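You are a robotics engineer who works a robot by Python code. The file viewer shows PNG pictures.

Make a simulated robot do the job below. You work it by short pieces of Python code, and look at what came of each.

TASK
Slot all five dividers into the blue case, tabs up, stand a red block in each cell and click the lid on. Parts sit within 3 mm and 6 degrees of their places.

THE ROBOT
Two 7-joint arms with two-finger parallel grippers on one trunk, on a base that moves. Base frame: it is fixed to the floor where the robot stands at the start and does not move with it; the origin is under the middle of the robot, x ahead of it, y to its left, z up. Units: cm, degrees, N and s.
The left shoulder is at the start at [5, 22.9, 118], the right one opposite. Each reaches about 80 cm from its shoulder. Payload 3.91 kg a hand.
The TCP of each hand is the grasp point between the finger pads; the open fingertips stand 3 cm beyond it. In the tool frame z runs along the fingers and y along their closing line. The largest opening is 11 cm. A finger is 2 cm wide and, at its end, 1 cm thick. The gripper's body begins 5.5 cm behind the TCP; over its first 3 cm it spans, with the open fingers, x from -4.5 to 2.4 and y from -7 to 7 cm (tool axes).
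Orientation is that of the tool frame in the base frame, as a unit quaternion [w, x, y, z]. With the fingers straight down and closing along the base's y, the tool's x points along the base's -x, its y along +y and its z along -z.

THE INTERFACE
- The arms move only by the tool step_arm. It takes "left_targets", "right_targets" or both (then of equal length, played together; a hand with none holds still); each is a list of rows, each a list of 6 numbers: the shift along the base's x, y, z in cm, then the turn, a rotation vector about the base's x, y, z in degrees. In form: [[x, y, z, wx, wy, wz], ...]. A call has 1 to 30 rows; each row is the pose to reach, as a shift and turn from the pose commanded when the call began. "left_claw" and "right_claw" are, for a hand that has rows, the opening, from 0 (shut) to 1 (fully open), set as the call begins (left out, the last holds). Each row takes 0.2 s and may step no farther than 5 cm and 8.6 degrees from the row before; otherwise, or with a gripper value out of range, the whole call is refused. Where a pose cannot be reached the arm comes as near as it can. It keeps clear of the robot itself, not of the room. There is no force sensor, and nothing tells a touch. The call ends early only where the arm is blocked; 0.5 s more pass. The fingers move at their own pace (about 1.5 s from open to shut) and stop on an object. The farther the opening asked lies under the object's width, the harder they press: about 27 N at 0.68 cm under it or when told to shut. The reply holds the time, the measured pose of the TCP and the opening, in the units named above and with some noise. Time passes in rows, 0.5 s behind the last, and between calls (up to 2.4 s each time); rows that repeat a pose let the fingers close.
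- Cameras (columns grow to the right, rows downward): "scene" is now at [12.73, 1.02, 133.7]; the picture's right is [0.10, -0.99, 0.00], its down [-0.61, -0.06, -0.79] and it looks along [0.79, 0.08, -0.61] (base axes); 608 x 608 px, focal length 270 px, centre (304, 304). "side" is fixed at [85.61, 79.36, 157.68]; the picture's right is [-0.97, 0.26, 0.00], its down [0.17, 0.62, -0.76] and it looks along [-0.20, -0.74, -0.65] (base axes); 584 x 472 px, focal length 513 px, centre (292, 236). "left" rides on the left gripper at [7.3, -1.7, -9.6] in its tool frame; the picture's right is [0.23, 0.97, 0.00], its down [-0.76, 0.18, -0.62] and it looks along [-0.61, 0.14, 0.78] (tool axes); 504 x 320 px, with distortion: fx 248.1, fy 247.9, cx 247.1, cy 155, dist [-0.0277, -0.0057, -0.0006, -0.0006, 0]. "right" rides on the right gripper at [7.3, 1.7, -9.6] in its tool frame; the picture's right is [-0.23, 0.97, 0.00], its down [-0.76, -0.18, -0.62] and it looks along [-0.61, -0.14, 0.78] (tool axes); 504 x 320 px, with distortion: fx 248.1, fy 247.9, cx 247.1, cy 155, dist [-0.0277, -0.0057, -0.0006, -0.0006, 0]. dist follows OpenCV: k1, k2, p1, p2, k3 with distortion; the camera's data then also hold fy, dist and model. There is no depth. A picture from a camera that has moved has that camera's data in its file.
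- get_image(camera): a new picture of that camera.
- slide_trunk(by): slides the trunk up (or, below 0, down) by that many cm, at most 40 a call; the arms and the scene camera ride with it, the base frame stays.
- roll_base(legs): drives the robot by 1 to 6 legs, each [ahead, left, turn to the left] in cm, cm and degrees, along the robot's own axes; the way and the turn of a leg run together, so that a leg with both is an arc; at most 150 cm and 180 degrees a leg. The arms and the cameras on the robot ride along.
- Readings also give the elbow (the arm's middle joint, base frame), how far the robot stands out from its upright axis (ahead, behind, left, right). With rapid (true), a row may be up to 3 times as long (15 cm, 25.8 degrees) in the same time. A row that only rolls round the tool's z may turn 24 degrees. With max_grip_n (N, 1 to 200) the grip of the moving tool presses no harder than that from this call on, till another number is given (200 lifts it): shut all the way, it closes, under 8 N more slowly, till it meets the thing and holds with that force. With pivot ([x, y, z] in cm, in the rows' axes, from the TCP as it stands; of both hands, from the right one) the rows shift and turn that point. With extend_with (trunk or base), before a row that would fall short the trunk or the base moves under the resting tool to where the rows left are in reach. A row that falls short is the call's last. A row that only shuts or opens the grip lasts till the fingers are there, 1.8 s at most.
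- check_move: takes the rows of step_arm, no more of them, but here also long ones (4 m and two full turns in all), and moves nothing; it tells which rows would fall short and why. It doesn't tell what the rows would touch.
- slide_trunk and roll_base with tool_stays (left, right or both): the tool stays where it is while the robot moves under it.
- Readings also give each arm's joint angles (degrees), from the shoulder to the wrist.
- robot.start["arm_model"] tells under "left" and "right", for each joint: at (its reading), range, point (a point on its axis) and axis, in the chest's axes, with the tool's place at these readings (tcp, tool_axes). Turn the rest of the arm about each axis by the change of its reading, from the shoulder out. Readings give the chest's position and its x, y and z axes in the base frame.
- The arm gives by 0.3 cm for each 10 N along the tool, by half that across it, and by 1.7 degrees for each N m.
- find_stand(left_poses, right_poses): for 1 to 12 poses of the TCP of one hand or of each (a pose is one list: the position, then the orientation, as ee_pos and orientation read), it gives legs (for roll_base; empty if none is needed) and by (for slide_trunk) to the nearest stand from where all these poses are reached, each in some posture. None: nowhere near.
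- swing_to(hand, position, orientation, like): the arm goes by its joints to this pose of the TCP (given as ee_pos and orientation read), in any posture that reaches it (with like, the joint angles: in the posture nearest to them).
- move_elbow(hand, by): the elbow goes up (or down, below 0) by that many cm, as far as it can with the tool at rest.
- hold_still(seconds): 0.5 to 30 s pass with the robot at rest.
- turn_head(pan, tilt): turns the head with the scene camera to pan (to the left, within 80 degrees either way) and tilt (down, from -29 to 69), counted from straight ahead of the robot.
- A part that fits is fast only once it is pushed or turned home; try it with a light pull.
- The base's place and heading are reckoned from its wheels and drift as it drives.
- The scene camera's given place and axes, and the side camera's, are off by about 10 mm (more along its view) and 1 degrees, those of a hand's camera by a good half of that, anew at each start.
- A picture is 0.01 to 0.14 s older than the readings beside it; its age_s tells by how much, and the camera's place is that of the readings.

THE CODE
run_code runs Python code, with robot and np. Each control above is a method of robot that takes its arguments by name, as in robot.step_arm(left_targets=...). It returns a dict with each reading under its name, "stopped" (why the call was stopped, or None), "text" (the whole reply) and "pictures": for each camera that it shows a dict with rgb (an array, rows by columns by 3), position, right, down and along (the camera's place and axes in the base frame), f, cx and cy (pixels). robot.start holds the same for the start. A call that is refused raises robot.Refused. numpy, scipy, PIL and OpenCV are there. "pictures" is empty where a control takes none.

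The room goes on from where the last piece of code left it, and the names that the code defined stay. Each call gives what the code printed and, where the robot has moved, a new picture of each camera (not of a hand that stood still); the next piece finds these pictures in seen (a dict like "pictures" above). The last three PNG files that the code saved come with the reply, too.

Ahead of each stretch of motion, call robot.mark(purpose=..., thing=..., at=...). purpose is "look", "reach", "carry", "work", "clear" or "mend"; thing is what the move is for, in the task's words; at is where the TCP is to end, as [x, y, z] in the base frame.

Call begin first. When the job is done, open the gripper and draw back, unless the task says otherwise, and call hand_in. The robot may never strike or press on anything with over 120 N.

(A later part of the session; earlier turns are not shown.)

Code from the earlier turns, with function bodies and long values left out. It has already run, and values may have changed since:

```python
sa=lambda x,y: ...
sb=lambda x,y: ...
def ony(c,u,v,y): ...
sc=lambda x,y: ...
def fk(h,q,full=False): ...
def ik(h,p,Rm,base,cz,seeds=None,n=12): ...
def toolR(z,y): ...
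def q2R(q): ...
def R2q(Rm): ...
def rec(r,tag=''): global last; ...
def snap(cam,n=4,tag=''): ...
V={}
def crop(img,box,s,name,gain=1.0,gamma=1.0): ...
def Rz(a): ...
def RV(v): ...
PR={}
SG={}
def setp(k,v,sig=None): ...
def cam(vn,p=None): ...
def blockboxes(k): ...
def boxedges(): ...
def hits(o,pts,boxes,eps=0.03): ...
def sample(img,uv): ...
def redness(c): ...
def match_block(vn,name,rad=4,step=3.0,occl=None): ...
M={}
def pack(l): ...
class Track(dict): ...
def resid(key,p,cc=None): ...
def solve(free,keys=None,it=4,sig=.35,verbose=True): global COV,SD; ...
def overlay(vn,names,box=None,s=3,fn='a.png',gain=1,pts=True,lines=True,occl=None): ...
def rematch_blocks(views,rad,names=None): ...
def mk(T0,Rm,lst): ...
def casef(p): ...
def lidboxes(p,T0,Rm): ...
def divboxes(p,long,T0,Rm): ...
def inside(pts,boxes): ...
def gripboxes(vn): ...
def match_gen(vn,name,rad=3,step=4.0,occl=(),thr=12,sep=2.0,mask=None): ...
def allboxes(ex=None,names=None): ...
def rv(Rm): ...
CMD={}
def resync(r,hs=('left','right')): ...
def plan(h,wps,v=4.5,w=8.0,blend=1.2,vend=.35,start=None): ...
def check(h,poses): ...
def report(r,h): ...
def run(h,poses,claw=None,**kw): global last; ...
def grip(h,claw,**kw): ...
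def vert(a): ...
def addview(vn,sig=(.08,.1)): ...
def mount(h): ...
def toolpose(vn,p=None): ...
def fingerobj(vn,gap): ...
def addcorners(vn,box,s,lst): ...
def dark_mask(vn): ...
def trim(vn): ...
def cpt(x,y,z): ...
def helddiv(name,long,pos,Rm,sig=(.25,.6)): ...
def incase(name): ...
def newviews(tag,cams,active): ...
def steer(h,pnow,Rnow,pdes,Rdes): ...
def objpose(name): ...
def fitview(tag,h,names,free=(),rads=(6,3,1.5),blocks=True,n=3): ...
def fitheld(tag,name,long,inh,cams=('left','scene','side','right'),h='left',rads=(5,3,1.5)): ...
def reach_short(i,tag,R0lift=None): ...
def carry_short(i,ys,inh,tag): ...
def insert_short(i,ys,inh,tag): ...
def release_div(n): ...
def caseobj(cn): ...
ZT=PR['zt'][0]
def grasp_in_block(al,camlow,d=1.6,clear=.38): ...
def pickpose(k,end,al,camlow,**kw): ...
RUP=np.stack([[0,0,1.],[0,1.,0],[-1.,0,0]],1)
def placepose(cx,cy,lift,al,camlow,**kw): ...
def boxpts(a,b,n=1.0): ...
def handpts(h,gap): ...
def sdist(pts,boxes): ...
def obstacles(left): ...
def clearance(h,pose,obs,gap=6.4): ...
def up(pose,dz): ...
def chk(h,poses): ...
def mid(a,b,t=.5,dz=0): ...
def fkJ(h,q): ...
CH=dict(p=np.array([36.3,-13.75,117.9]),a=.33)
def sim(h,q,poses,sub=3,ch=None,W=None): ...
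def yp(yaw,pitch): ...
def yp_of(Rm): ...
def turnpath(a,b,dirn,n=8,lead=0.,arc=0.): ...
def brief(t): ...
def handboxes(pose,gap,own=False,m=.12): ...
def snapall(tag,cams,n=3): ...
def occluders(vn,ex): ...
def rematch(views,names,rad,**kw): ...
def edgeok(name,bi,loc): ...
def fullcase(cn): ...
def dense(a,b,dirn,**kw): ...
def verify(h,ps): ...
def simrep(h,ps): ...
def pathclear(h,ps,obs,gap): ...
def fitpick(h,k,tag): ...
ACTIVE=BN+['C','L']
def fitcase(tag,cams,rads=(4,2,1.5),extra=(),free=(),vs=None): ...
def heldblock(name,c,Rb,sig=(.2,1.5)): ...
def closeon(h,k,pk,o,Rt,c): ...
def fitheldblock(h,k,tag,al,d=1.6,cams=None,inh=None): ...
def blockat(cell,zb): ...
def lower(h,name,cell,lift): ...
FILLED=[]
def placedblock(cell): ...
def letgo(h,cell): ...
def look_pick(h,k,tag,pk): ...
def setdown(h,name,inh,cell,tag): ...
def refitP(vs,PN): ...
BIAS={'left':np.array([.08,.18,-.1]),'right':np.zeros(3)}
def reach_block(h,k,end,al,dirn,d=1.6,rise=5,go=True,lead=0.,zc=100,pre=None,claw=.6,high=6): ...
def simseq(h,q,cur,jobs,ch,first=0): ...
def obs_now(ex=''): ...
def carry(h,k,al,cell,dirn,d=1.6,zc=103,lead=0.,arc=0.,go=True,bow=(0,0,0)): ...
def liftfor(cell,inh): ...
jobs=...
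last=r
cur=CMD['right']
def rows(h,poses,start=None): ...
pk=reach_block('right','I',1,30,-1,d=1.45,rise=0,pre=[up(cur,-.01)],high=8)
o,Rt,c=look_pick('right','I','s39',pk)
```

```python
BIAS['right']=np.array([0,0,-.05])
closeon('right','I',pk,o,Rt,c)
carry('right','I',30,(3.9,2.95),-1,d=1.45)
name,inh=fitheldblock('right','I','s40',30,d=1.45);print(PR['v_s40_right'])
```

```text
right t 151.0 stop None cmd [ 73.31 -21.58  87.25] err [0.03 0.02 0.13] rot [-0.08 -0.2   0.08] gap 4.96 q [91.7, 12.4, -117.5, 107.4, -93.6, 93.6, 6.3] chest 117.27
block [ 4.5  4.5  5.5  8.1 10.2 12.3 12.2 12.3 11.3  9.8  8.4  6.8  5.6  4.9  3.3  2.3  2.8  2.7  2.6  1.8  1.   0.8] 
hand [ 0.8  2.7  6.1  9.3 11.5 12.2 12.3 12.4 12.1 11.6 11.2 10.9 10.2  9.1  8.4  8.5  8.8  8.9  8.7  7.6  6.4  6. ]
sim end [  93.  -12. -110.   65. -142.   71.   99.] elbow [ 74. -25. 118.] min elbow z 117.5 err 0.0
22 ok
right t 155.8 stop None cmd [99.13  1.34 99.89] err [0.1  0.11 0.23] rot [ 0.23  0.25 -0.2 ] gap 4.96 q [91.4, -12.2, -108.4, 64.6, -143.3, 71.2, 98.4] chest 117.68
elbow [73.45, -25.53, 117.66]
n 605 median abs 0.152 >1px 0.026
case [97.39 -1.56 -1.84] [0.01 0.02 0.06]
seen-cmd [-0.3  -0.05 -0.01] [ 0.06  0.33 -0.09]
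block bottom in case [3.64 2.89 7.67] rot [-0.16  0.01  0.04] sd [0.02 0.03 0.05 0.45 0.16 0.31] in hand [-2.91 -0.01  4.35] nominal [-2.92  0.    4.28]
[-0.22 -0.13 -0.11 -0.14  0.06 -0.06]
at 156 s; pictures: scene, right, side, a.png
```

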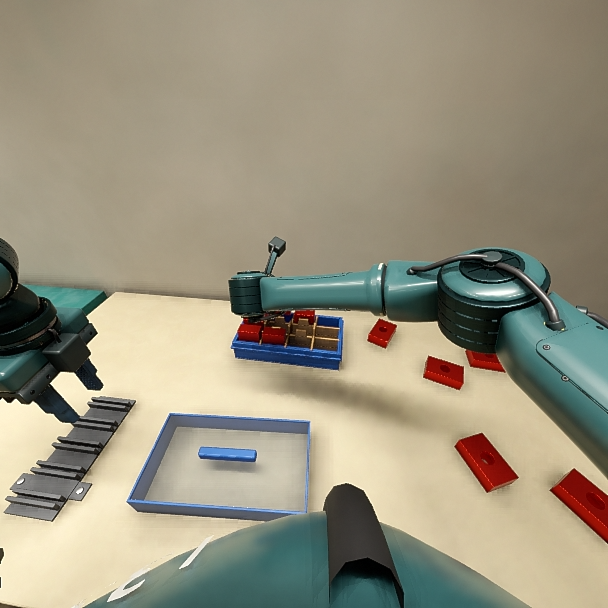

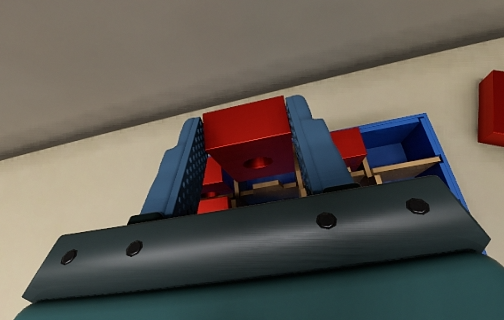

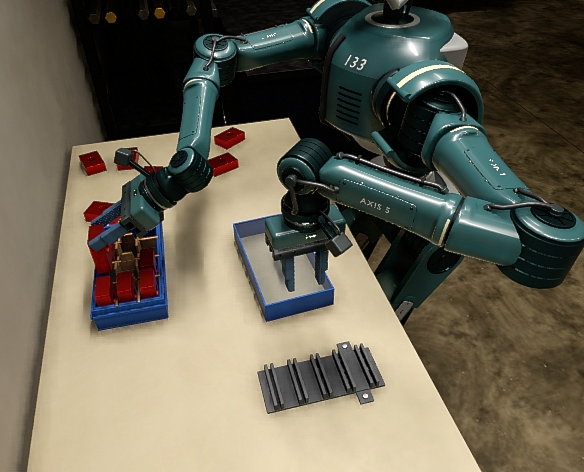

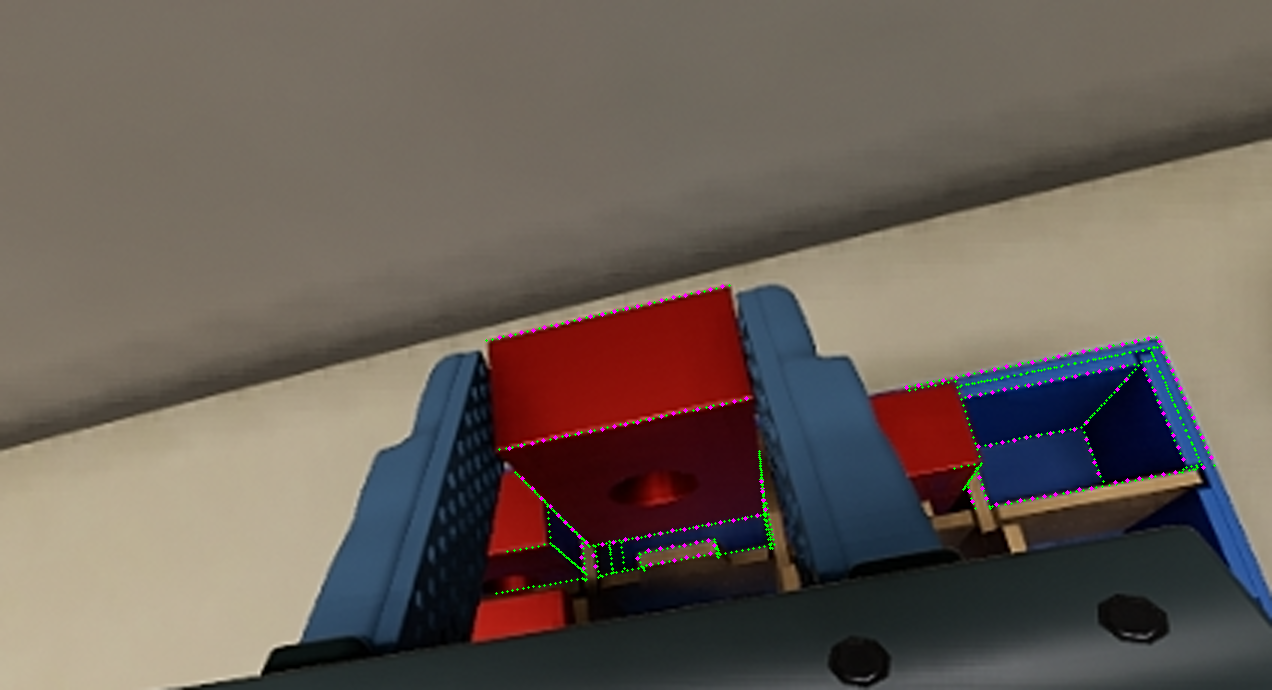

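```python
setdown('right',name,inh,(3.9,2.95),'s41')
pk=reach_block('right','J',1,35,1,d=1.45,go=False,rise=3.5,zc=98)
```

```text
finger over bottom 6.08 level 8.17
right t 157.4 stop None cmd [99.39  1.39 94.32] err [-0.01  0.01  0.14] rot [ 0.06  0.01 -0.16] gap 4.96 q [86.1, -14.5, -113.6, 59.6, -146.8, 67.3, 102.7] chest 117.45
right t 158.2 stop None cmd [99.39  1.39 94.32] err [-0.04  0.03  0.17] rot [ 0.1  -0.14 -0.01] gap 6.57 q [86.0, -14.7, -113.6, 59.3, -146.8, 67.3, 102.6] chest 117.46
n 473 median abs 0.155 >1px 0.07
case [97.38 -1.54 -1.87] [0.02 0.03 0.08]
P0 (3.9, 8.85) off [-0.03  0.15 -0.28  0.06] sd [0.03 0.04 0.57 0.05]
P1 (0, 8.85) off [ 0.14 -0.19 -1.25 -0.1 ] sd [0.03 0.03 0.74 0.05]
P2 (3.9, -2.95) off [-0.02  0.17 -0.29  0.17] sd [0.03 0.02 0.41 0.05]
P3 (-3.9, 8.85) off [ 0.02 -0.04 -0.91  0.07] sd [0.04 0.15 1.07 0.15]
P4 (-3.9, 2.95) off [0. 0. 0. 0.] sd [0.3 0.2 2.  0.2]
P5 (3.9, 2.95) off [ 0.04  0.16 -0.11  0.16] sd [0.02 0.01 0.29 0.04]
seen-cmd [-0.34  0.12  0.09] [ 0.    0.05 -0.07]
18 [ 0.8  2.2  3.4  3.9  3.9  4.5  5.6  6.2  7.   9.5 10.3 10.   8.5  6.4  4.   1.9  0.8  0.4]
sim end [  85.   39. -110.   88.  -77.   98.   26.] elbow [ 69. -52. 115.] min elbow z 114.7 err 0.0
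ok
at 158 s; pictures: scene, right, side, c.png
```

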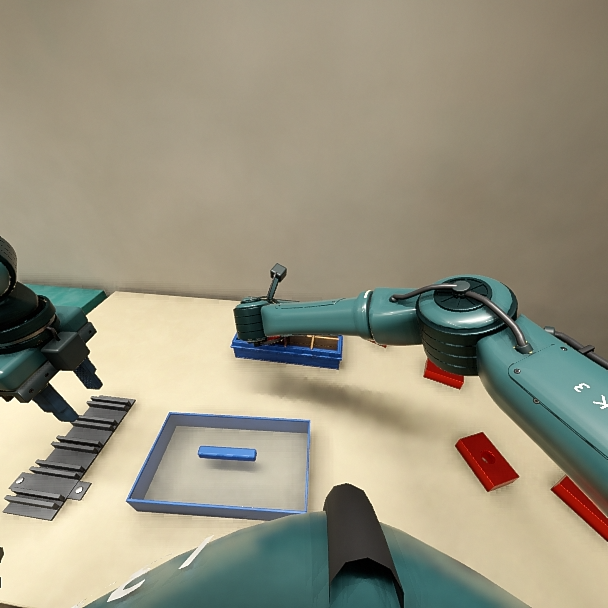

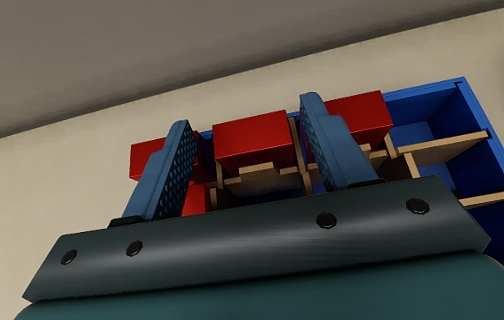

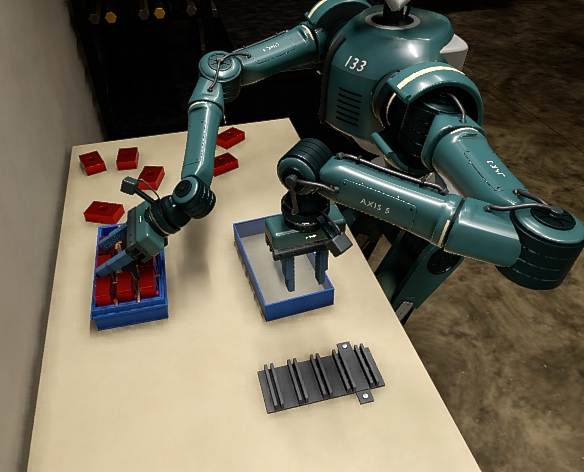

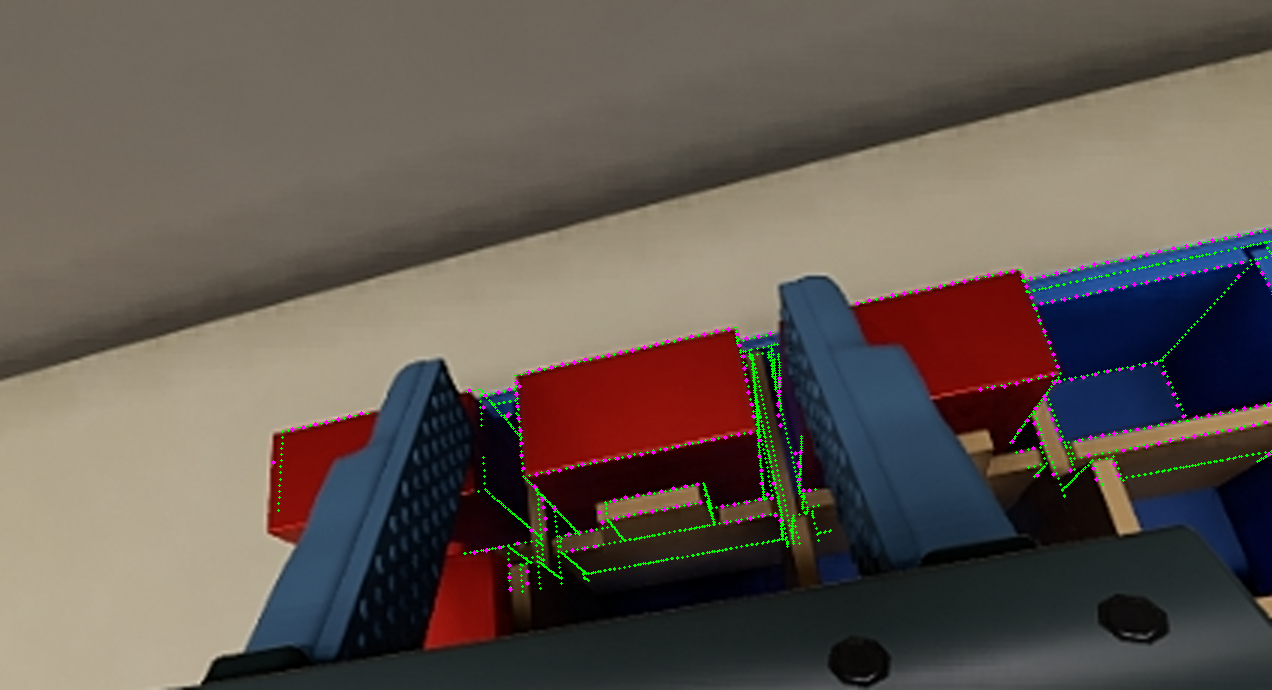

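```python
for n_,v_ in zip(['P0','P1','P2','P3','P4','P5'],[(0,.12),(.12,-.13),(.02,.04),(.04,-.12),(-.08,.02),(.04,.03)]): PR[n_][:]=np.r_[np.array(FILLED[int(n_[1:])])+v_,0,0]
PR['C'][:]=[97.4,-1.55,-1.8]
def fitheldblock(h,k,tag,al,d=1.6,cams=None,inh=None):
    cams=cams or [h,'scene','side'];name='H'+k+tag;ACTIVE.append(name);vs=snapall(tag,cams);ACTIVE.remove(name)
    o,Rt=toolpose(tag+'_'+h)
    if inh is None:
        t,Rg=grasp_in_block(al,1,d=d);inh=(-Rg.T@t,Rg.T)
    heldblock(name,o+Rt@inh[0],Rt@inh[1]);SG['v_'+tag+'_'+h]=(np.array([.15]*3+[.12]*3),np.zeros(6))
    PN=[a for a in ACTIVE if a[0]=='P'];fitcase(tag,cams,(7,4,2,1.5),[name]+PN,[name],vs)
    c,Rb=objpose(name);Rc_=Rz(PR['C'][2]);o,Rt=trim(tag+'_'+h)
    print('block bottom in case',Rc_.T@(c-Rb[:,0]*3.75-cpt(0,0,0)),'rot',rv(Rc_.T@Rb@RUP.T),'sd',SD[name],'in hand',Rt.T@(c-o),'nominal',inh[0])
    overlay(tag+'_'+h,['C',name]+PN,(40,20,504,230),3,'a.png',occl=occluders(tag+'_'+h,None),gain=1.4)
    return name,(Rt.T@(c-o),Rt.T@Rb)
def setdown(h,name,inh,cell,tag):
    lf=liftfor(cell,inh);r=lower(h,name,cell,lf)
    e=np.array(r[h+'_ee_pos'])-CMD[h][0]
    if e[2]>.6: raise RuntimeError('held up')
    PN=[a for a in ACTIVE if a[0]=='P'];nm=letgo(h,cell)
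    vs=snapall(tag,[h,'side','scene']);SG['v_'+tag+'_'+h]=(np.array([.15]*3+[.12]*3),np.zeros(6))
    fitcase(tag,None,(7,4,2,1.5),PN+[nm],[nm],vs);print(nm,cell,'off',PR[nm]-[*cell,0,0],SD[nm]);trim(tag+'_'+h)
    overlay(tag+'_'+h,['C']+PN+[nm],(40,20,504,230),3,'c.png',occl=occluders(tag+'_'+h,None),gain=1.4)
pk=reach_block('right','J',1,35,1,d=1.45,rise=3.5,zc=98)
o,Rt,c=look_pick('right','J','s42',pk)
ps=carry('right','J',35,(0,2.95),-1,d=1.45,go=False)
```

```text
18 [ 0.9  2.4  3.6  4.1  3.9  4.5  5.6  6.2  7.   9.5 10.3 10.   8.5  6.4  4.   1.9  0.8  0.4]
sim end [  85.   39. -110.   88.  -77.   98.   26.] elbow [ 69. -52. 115.] min elbow z 114.7 err 0.0
ok
right t 162.3 stop None cmd [ 77.9  -36.36  87.21] err [ 0.05 -0.05  0.19] rot [-0.17 -0.27  0.14] gap 6.57 q [85.4, 39.5, -109.7, 88.4, -77.5, 98.6, 26.3] chest 117.46
n 91 median abs 0.082 >1px 0.011
seen-cmd [ 0.03 -0.11  0.08] [-0.29 -0.26  0.23]
block in tool [-2.64 -0.14  4.66] planned [-2.71 -0.    4.56] yaw off [-0.29 -0.26  0.23]
block [ 5.5  5.5  6.4  9.5 13.1 14.4 15.3 13.5 11.1  8.5  6.   4.8  3.4  2.4  2.5  1.7  0.8  0.6] 
hand [ 0.9  2.6  5.9  9.4 12.2 14.3 15.3 13.6 12.  11.4 10.8  9.8  8.6  8.6  8.5  7.5  6.4  6. ]
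sim end [  97.  -12. -111.   73. -134.   73.  102.] elbow [ 73. -26. 120.] min elbow z 114.8 err 0.0
18 ok
at 162 s; pictures: scene, right, side, b.png
```

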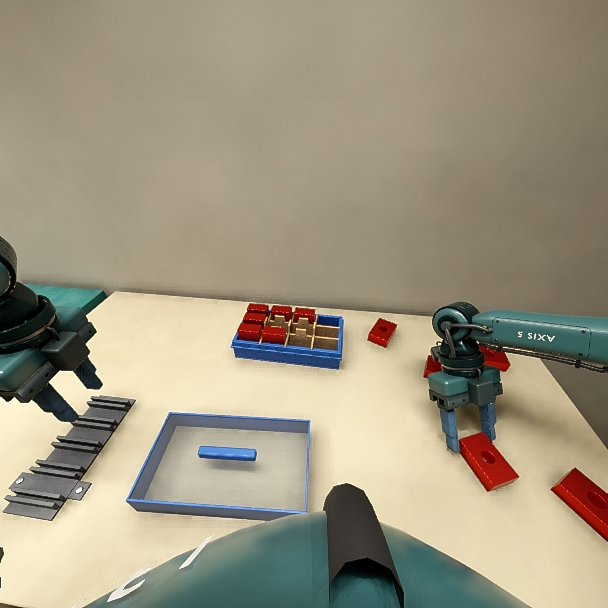

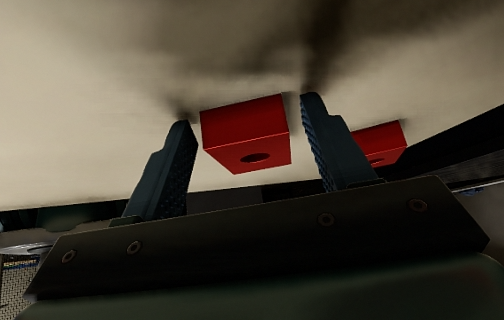

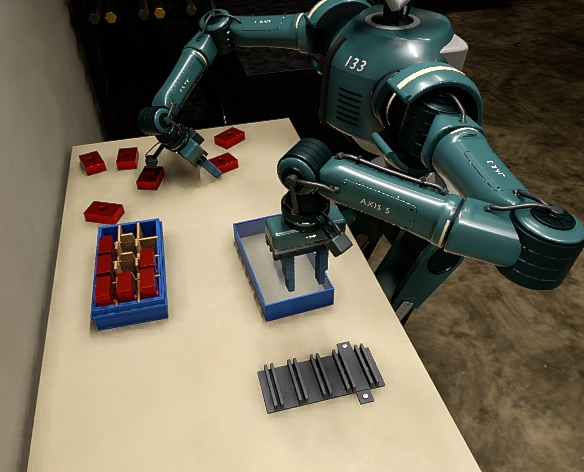

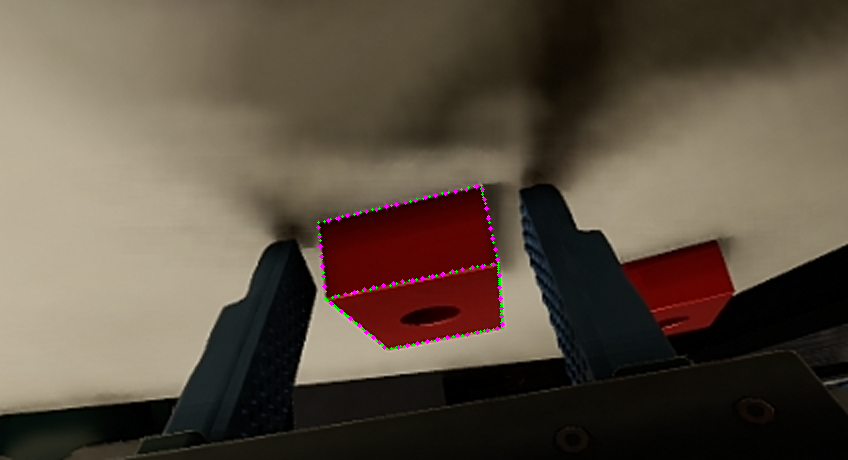

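```python
closeon('right','J',pk,o,Rt,c)
carry('right','J',35,(0,2.95),-1,d=1.45)
name,inh=fitheldblock('right','J','s43',35,d=1.45)
```

```text
right t 163.2 stop None cmd [ 77.86 -36.26  87.08] err [-0.11  0.01  0.11] rot [-0.22 -0.17  0.03] gap 4.94 q [85.2, 39.3, -109.7, 88.5, -77.6, 98.5, 26.5] chest 117.47
block [ 5.6  5.6  6.5  9.5 13.1 14.4 15.3 13.5 11.1  8.5  6.1  4.8  3.4  2.4  2.5  1.7  0.8  0.6] 
hand [ 0.7  2.5  5.8  9.4 12.1 14.4 15.3 13.6 12.  11.4 10.8  9.8  8.6  8.6  8.6  7.5  6.4  6. ]
sim end [  97.  -12. -111.   73. -134.   73.  102.] elbow [ 73. -26. 120.] min elbow z 114.7 err 0.0
18 ok
right t 167.1 stop None cmd [ 95.31   1.47 100.06] err [-0.11 -0.13  0.19] rot [-0.12  0.33  0.05] gap 4.94 q [97.6, -11.5, -111.4, 73.5, -133.3, 73.4, 102.4] chest 117.34
elbow [73.62, -25.94, 120.65]
n 964 median abs 0.17 >1px 0.037
case [97.4  -1.54 -1.8 ] [0.01 0.01 0.04]
seen-cmd [-0.29 -0.21 -0.14] [-0.32  0.37  0.04]
block bottom in case [-0.38  2.76  7.81] rot [ 0.03  0.05 -0.  ] sd [0.02 0.02 0.06 0.39 0.15 0.28] in hand [-2.55 -0.07  4.37] nominal [-2.71  0.    4.56]
at 167 s; pictures: scene, right, side, a.png
```

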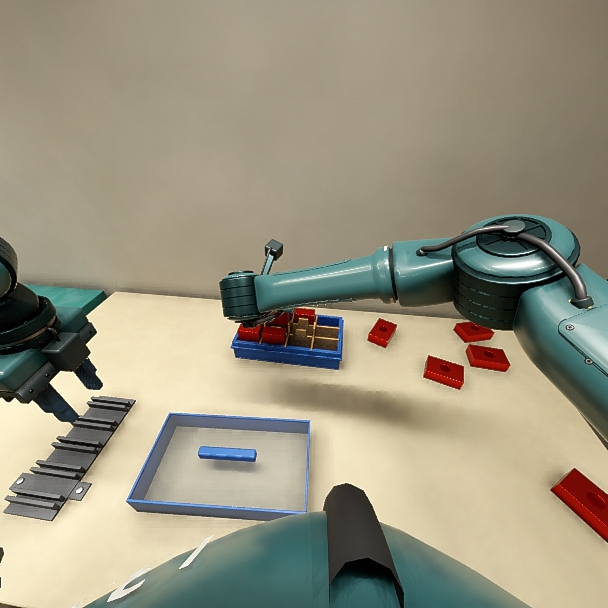

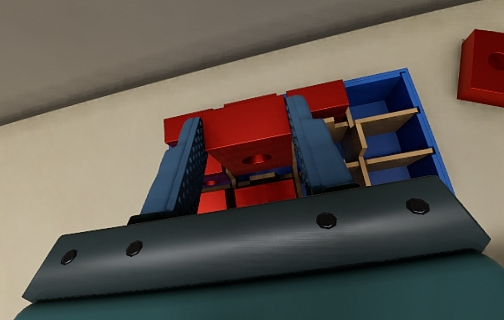

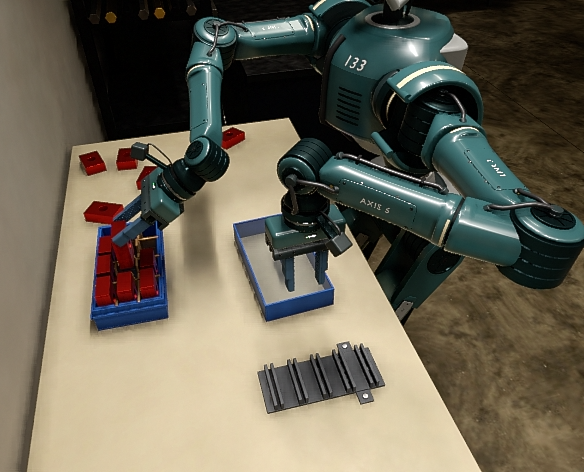

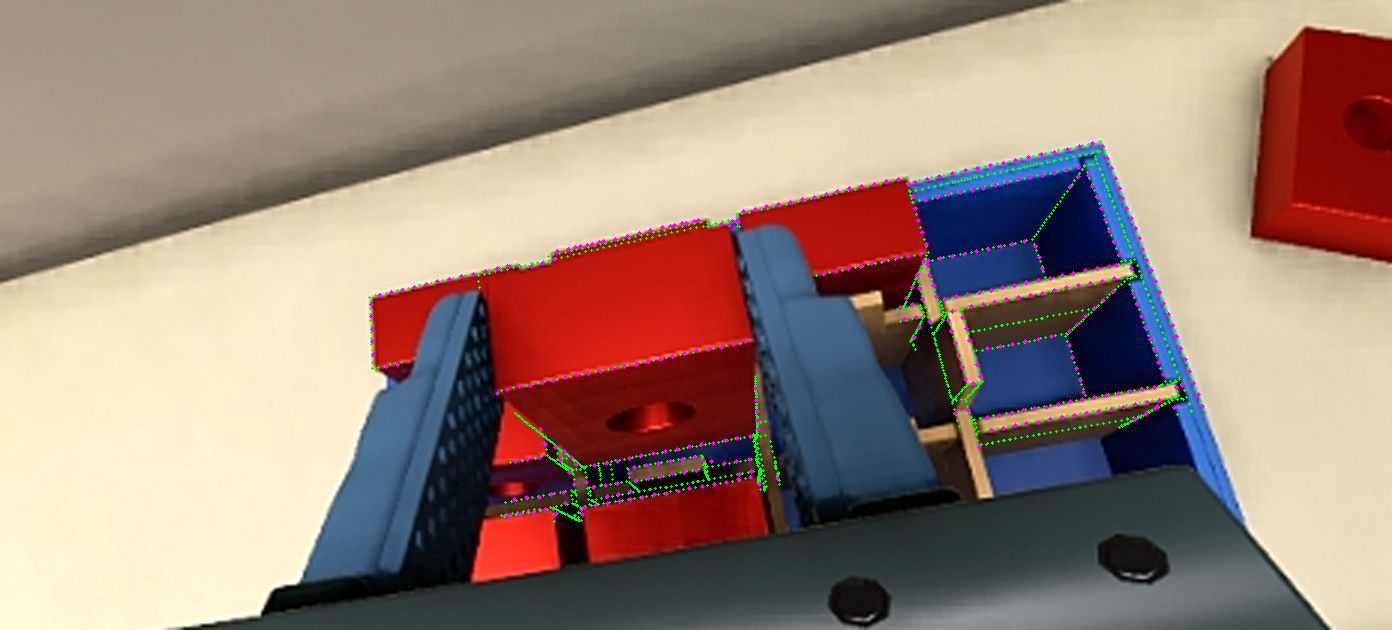

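```python
def lower(h,name,cell,lift):
    c,Rb=objpose(name);z0=c[2]-3.75-ZT;a,b,c_=[steer(h,c,Rb,*blockat(cell,z)) for z in(z0-.1,4.2,.32+lift)]
    ps=plan(h,[(*a,.35),(*b,1.2),(*c_,1.6)],blend=.8);verify(h,ps)
    return run(h,ps)
setdown('right',name,inh,(0,2.95),'s44')
pk=reach_block('right','E',1,30,1,d=1.6,go=False,rise=3.5,zc=99)
```

```text
finger over bottom 5.8 level 8.17
right t 169.0 stop None cmd [95.69  1.67 94.62] err [-0.05  0.    0.16] rot [-0.1  -0.13  0.05] gap 4.94 q [91.0, -13.9, -115.5, 68.2, -138.4, 70.3, 105.3] chest 117.34
right t 169.6 stop None cmd [95.69  1.67 94.62] err [0.1  0.02 0.2 ] rot [ 0.06 -0.13 -0.25] gap 6.56 q [90.9, -14.0, -115.4, 67.9, -138.3, 70.5, 105.3] chest 117.34
n 1107 median abs 0.244 >1px 0.04
case [97.4  -1.54 -1.84] [0.01 0.02 0.06]
P6 (0, 2.95) off [ 0.16  0.   -0.97  0.06] [0.02 0.02 0.27 0.05]
seen-cmd [-0.15 -0.11 -0.14] [-0.21 -0.09 -0.24]
27 [1.1 2.6 3.9 4.3 4.4 4.4 4.4 4.3 4.5 4.7 5.  5.2 5.5 6.  6.5 6.9 6.9 6.5 5.9 5.1 4.7 4.7 4.7 4.  1.9 0.8 0.4]
sim end [  93.   13. -122.   73. -111.   62.  -80.] elbow [ 74. -39. 118.] min elbow z 117.4 err 0.0
ok
at 170 s; pictures: scene, right, side, c.png
```

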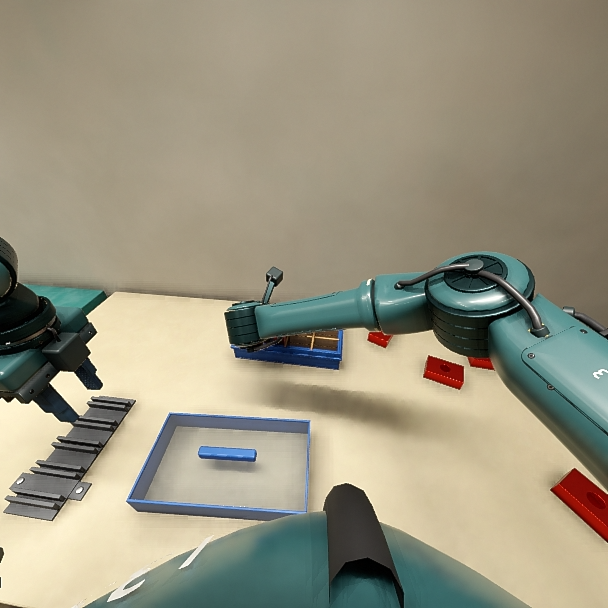

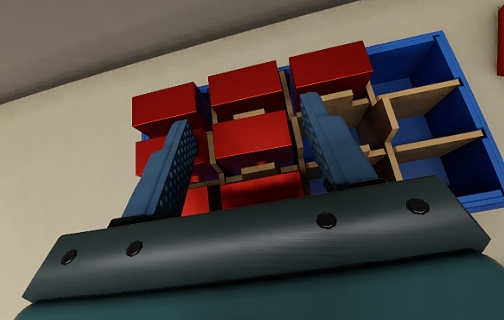

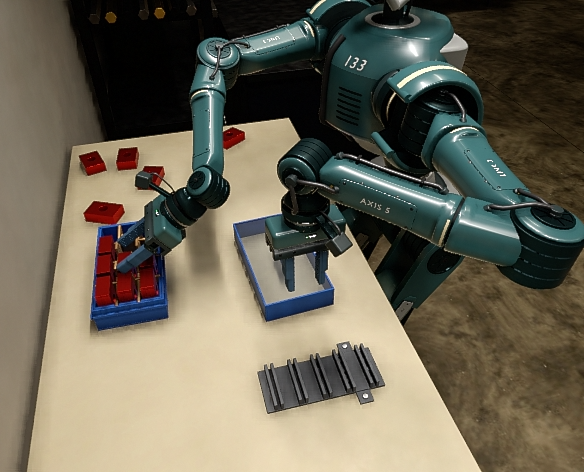

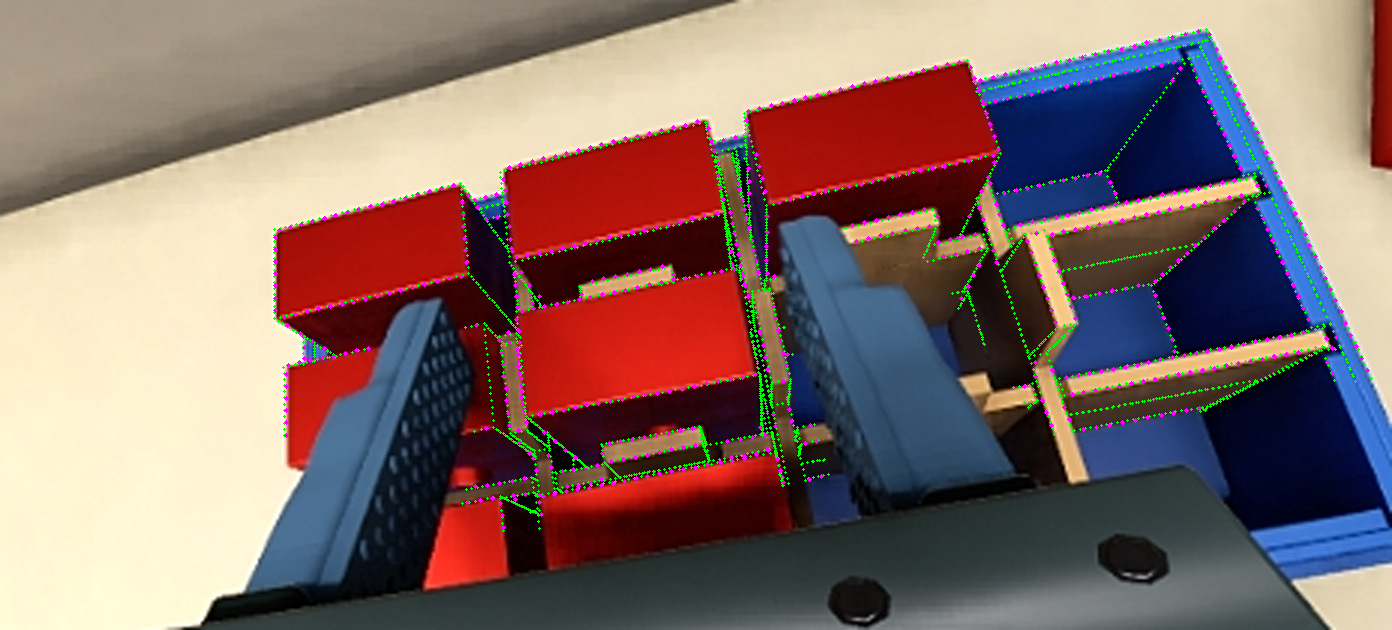

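```python
BIAS['right']=np.array([0,-.08,0])
pk=reach_block('right','E',1,30,1,d=1.6,rise=3.5,zc=99)
o,Rt,c=look_pick('right','E','s45',pk)
ps=carry('right','E',30,(-3.9,-8.85),-1,go=False,zc=102.5)
```

```text
27 [1.1 2.6 3.9 4.3 4.4 4.4 4.4 4.3 4.4 4.7 5.  5.2 5.5 6.  6.5 6.9 6.9 6.5 5.8 5.1 4.6 4.6 4.7 3.9 1.9 0.8 0.4]
sim end [  93.   13. -122.   73. -111.   62.  -80.] elbow [ 74. -39. 118.] min elbow z 117.4 err 0.0
ok
right t 175.3 stop None cmd [ 99.14 -22.63  87.23] err [-0.14  0.05  0.06] rot [-0.03 -0.15 -0.03] gap 6.56 q [92.6, 12.9, -122.2, 73.2, -111.5, 61.7, -79.8] chest 117.62
n 129 median abs 0.171 >1px 0.0
seen-cmd [-0.18 -0.09 -0.17] [-0.12 -0.11  0.18]
block in tool [-2.99  0.08  4.14] planned [-2.79 -0.    4.2 ] yaw off [-0.12 -0.11  0.18]
block [ 5.4  5.4  5.4  5.8  6.6  7.5  8.6  9.7 10.4 10.4 10.   9.5  8.6  7.4  6.2  5.2  4.6  4.5  4.5  4.5  4.2  3.7  3.4  3.2  2.3  1.2  0.8] 
hand [ 0.8  2.8  5.5  6.7  7.4  8.2  7.9  7.9  8.1  8.6  9.3 10.2 10.5 10.5 10.3 10.3 10.2  9.9  9.6  9.4  9.3  9.3  9.3  9.2  8.3  7.2  6.8]
sim end [  96.   10. -111.  105. -150.   85.  111.] elbow [ 74. -38. 120.] min elbow z 118.2 err 0.0
27 ok
at 175 s; pictures: scene, right, side, b.png
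```

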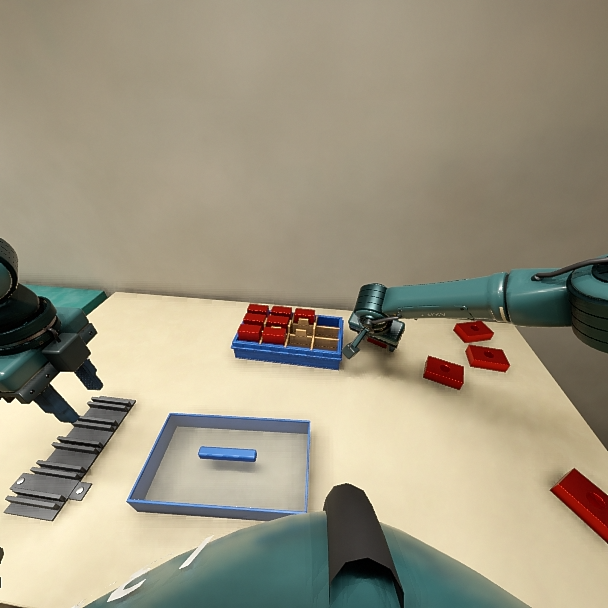

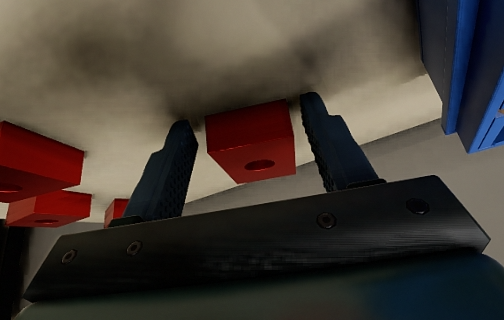

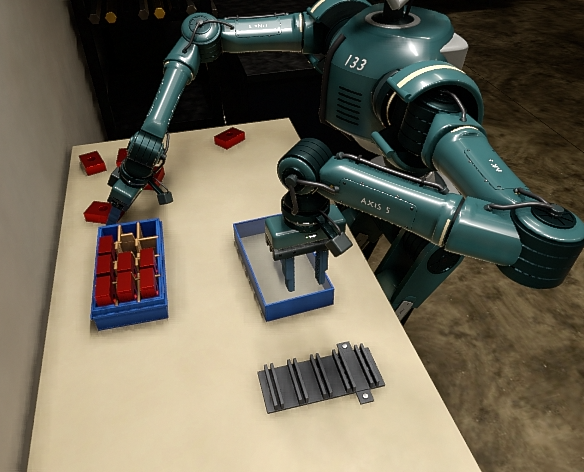

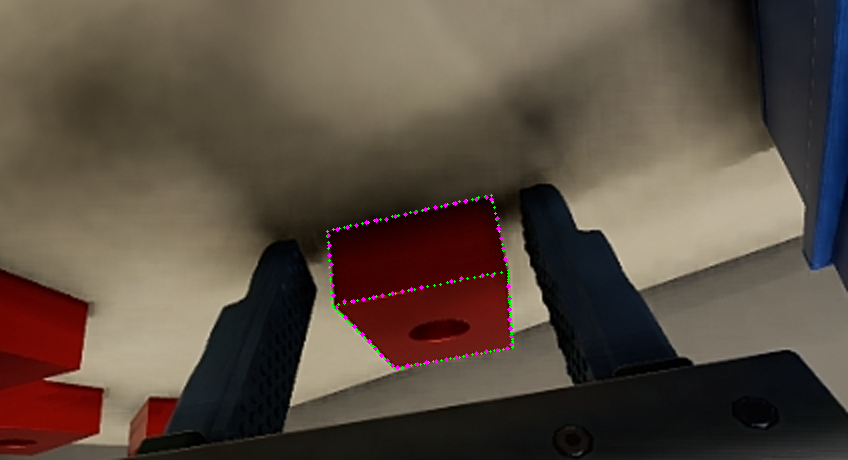

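```python
closeon('right','E',pk,o,Rt,c)
p,Rm=CMD['right'];CMD['right']=(p+[-.2,-.1,-.1],Rm)
carry('right','E',30,(-3.9,-8.85),-1,zc=102.5)
name,inh=fitheldblock('right','E','s46',30)
```

```text
right t 176.4 stop None cmd [ 99.32 -22.61  87.4 ] err [-0.08  0.    0.07] rot [0.13 0.07 0.01] gap 4.97 q [92.7, 12.9, -121.9, 72.6, -110.9, 61.8, -80.6] chest 117.62
block [ 5.4  5.4  5.4  5.8  6.6  7.5  8.6  9.8 10.5 10.4 10.   9.5  8.6  7.4  6.2  5.2  4.6  4.5  4.5  4.5  4.2  3.7  3.4  3.2  2.3  1.2  0.8] 
hand [ 0.9  2.9  5.6  6.8  7.5  8.2  7.9  7.9  8.1  8.6  9.3 10.2 10.5 10.5 10.3 10.3 10.3  9.9  9.6  9.4  9.3  9.3  9.3  9.2  8.3  7.2  6.8]
sim end [  96.   10. -111.  105. -150.   85.  111.] elbow [ 74. -38. 120.] min elbow z 118.2 err 0.0
27 ok
right t 182.1 stop None cmd [ 90.97 -10.18  99.74] err [ 0.29 -0.05  0.17] rot [-0.09  0.16 -0.06] gap 4.97 q [95.7, 10.4, -111.3, 104.6, -149.5, 83.9, 110.7] chest 117.8
elbow [74.27, -37.93, 120.19]
n 992 median abs 0.184 >1px 0.04
case [97.4  -1.53 -1.77] [0.01 0.02 0.05]
seen-cmd [ 0.09 -0.17 -0.11] [-0.25  0.34  0.08]
block bottom in case [-3.8  -9.05  7.43] rot [-0.27  0.25 -0.06] sd [0.02 0.03 0.04 0.44 0.15 0.3 ] in hand [-2.89 -0.01  4.34] nominal [-2.79  0.    4.2 ]
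at 182 s; pictures: scene, right, side, a.png
```

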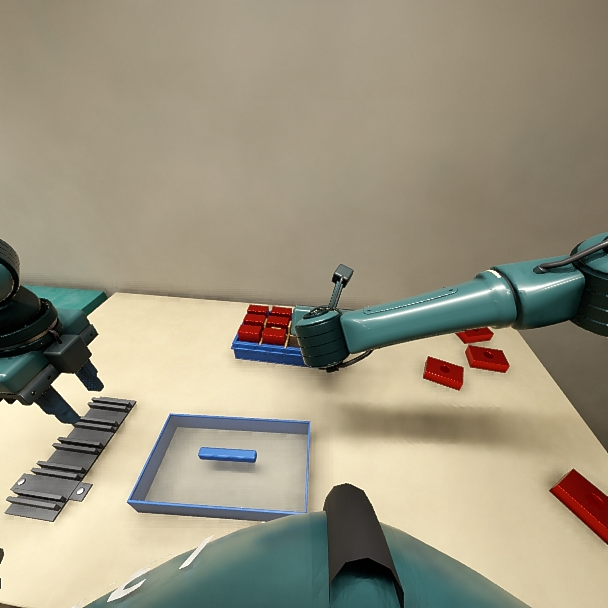

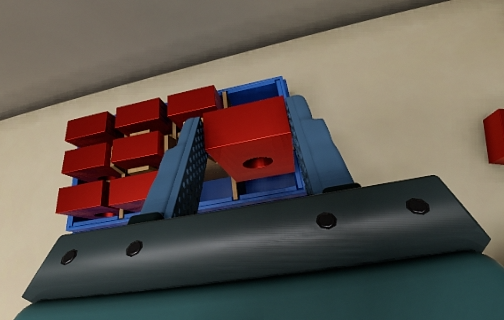

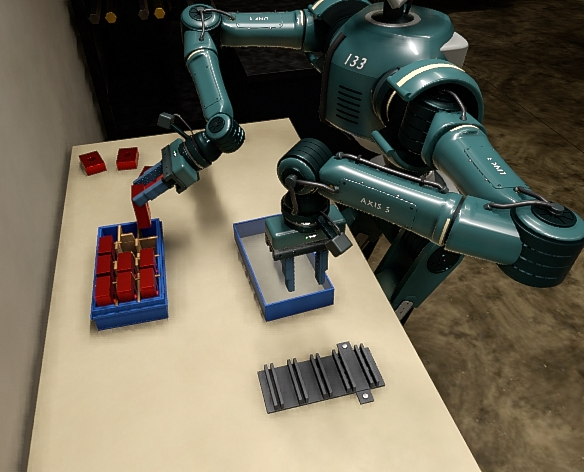

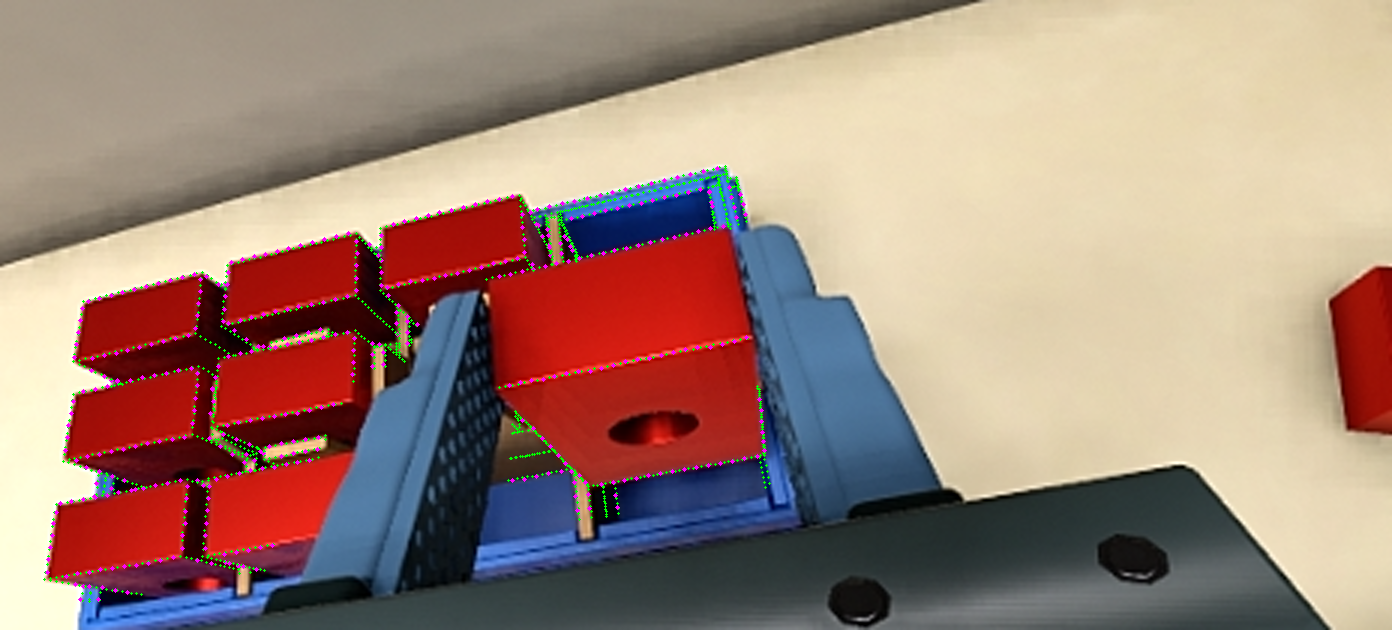

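```python
setdown('right',name,inh,(-3.9,-8.85),'s47')
pk=reach_block('right','F',1,35,1,d=1.45,go=False,rise=5,zc=99)
```

```text
finger over bottom 6.06 level 0
right t 184.0 stop None cmd [ 90.84 -10.01  92.59] err [0.15 0.2  0.15] rot [ 0.15  0.1  -0.09] gap 4.97 q [88.6, 7.5, -117.0, 99.7, -157.0, 81.9, 116.5] chest 117.59
right t 184.6 stop None cmd [ 90.84 -10.01  92.59] err [0.17 0.22 0.19] rot [ 0.15  0.1  -0.09] gap 6.55 q [88.6, 7.5, -117.0, 99.7, -157.0, 81.8, 116.5] chest 117.6
n 1311 median abs 0.28 >1px 0.079
case [97.4  -1.53 -1.79] [0.01 0.02 0.06]
P7 (-3.9, -8.85) off [-0.05  0.08 -0.24 -0.13] [0.03 0.01 0.25 0.05]
seen-cmd [ 0.11  0.16 -0.17] [ 0.25 -0.   -0.01]
21 [0.7 1.4 3.4 4.4 4.6 4.6 4.5 4.9 5.6 6.4 7.7 9.3 9.4 9.2 8.9 8.1 6.2 3.9 1.8 0.7 0.4]
sim end [  89.    9. -124.   51.  -86.   93.  -29.] elbow [ 75. -37. 116.] min elbow z 115.7 err 0.0
ok
at 185 s; pictures: scene, right, side, c.png
```

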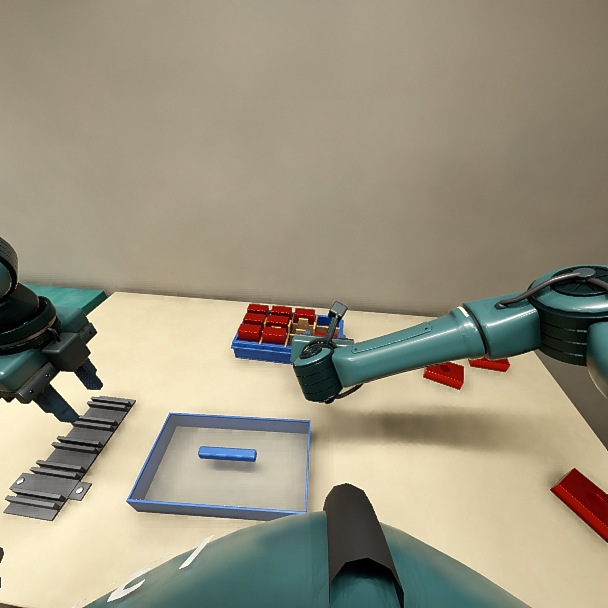

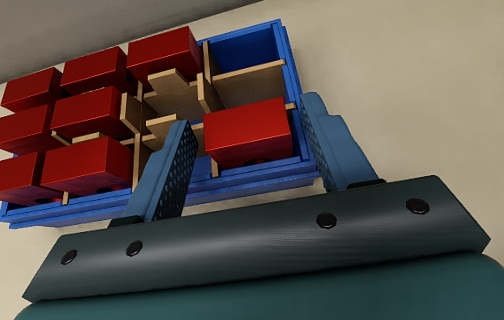

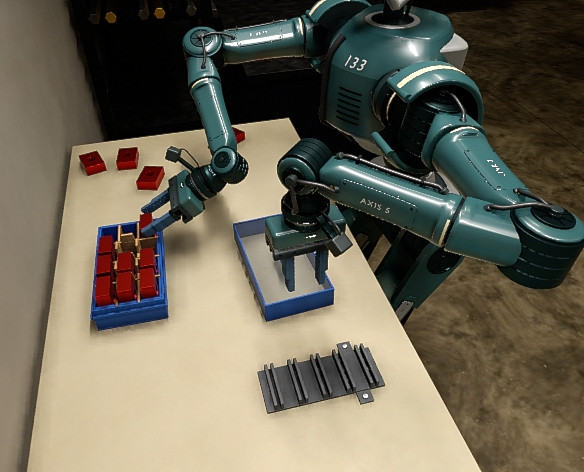

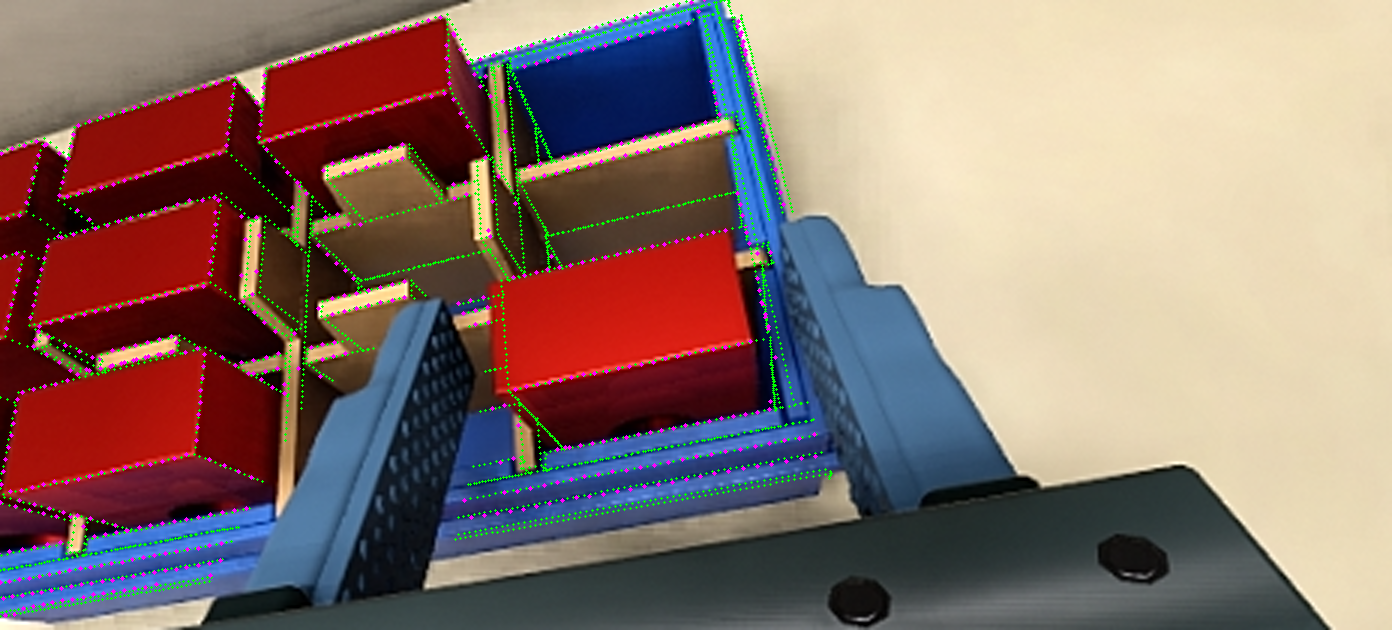

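```python
vs=['s47_right','s47_side','s47_scene'];PN=[a for a in ACTIVE if a[0]=='P']
for dy in(0,.15,.3):
    PR['P7'][:]=[-3.9,-8.85+dy,0,0];PR['v_s47_right'][:]=0
    fitcase('s47',None,(5,3,1.5),PN,['P7'],vs);print(dy,PR['P7']-[-3.9,-8.85,0,0],PR['v_s47_right'],len(M['s47_right','P7'][0]),len(M['s47_right','C'][0]))
overlay('s47_right',['C']+PN,(140,20,340,200),6,'a.png',occl=occluders('s47_right',None),gain=1.4)
crop(V['s47_right']['rgb'],(140,20,340,200),6,'b.png',1.5)
```

```text
n 1307 median abs 0.29 >1px 0.082
case [97.4  -1.53 -1.78] [0.01 0.02 0.06]
0 [-0.05  0.11 -0.22 -0.12] [-0.05 -0.   -0.41  0.03 -0.36 -0.02] 50 400
n 1311 median abs 0.291 >1px 0.082
case [97.4  -1.53 -1.78] [0.01 0.02 0.06]
0.15 [-0.06  0.13 -0.26 -0.11] [-0.05  0.01 -0.41  0.03 -0.38 -0.03] 50 404
n 1327 median abs 0.296 >1px 0.084
case [97.4  -1.53 -1.78] [0.01 0.02 0.06]
0.3 [ 0.01  0.45 -0.22 -0.21] [-0.05  0.01 -0.41  0.03 -0.36 -0.02] 67 404
at 185 s; pictures: a.png, b.png
```

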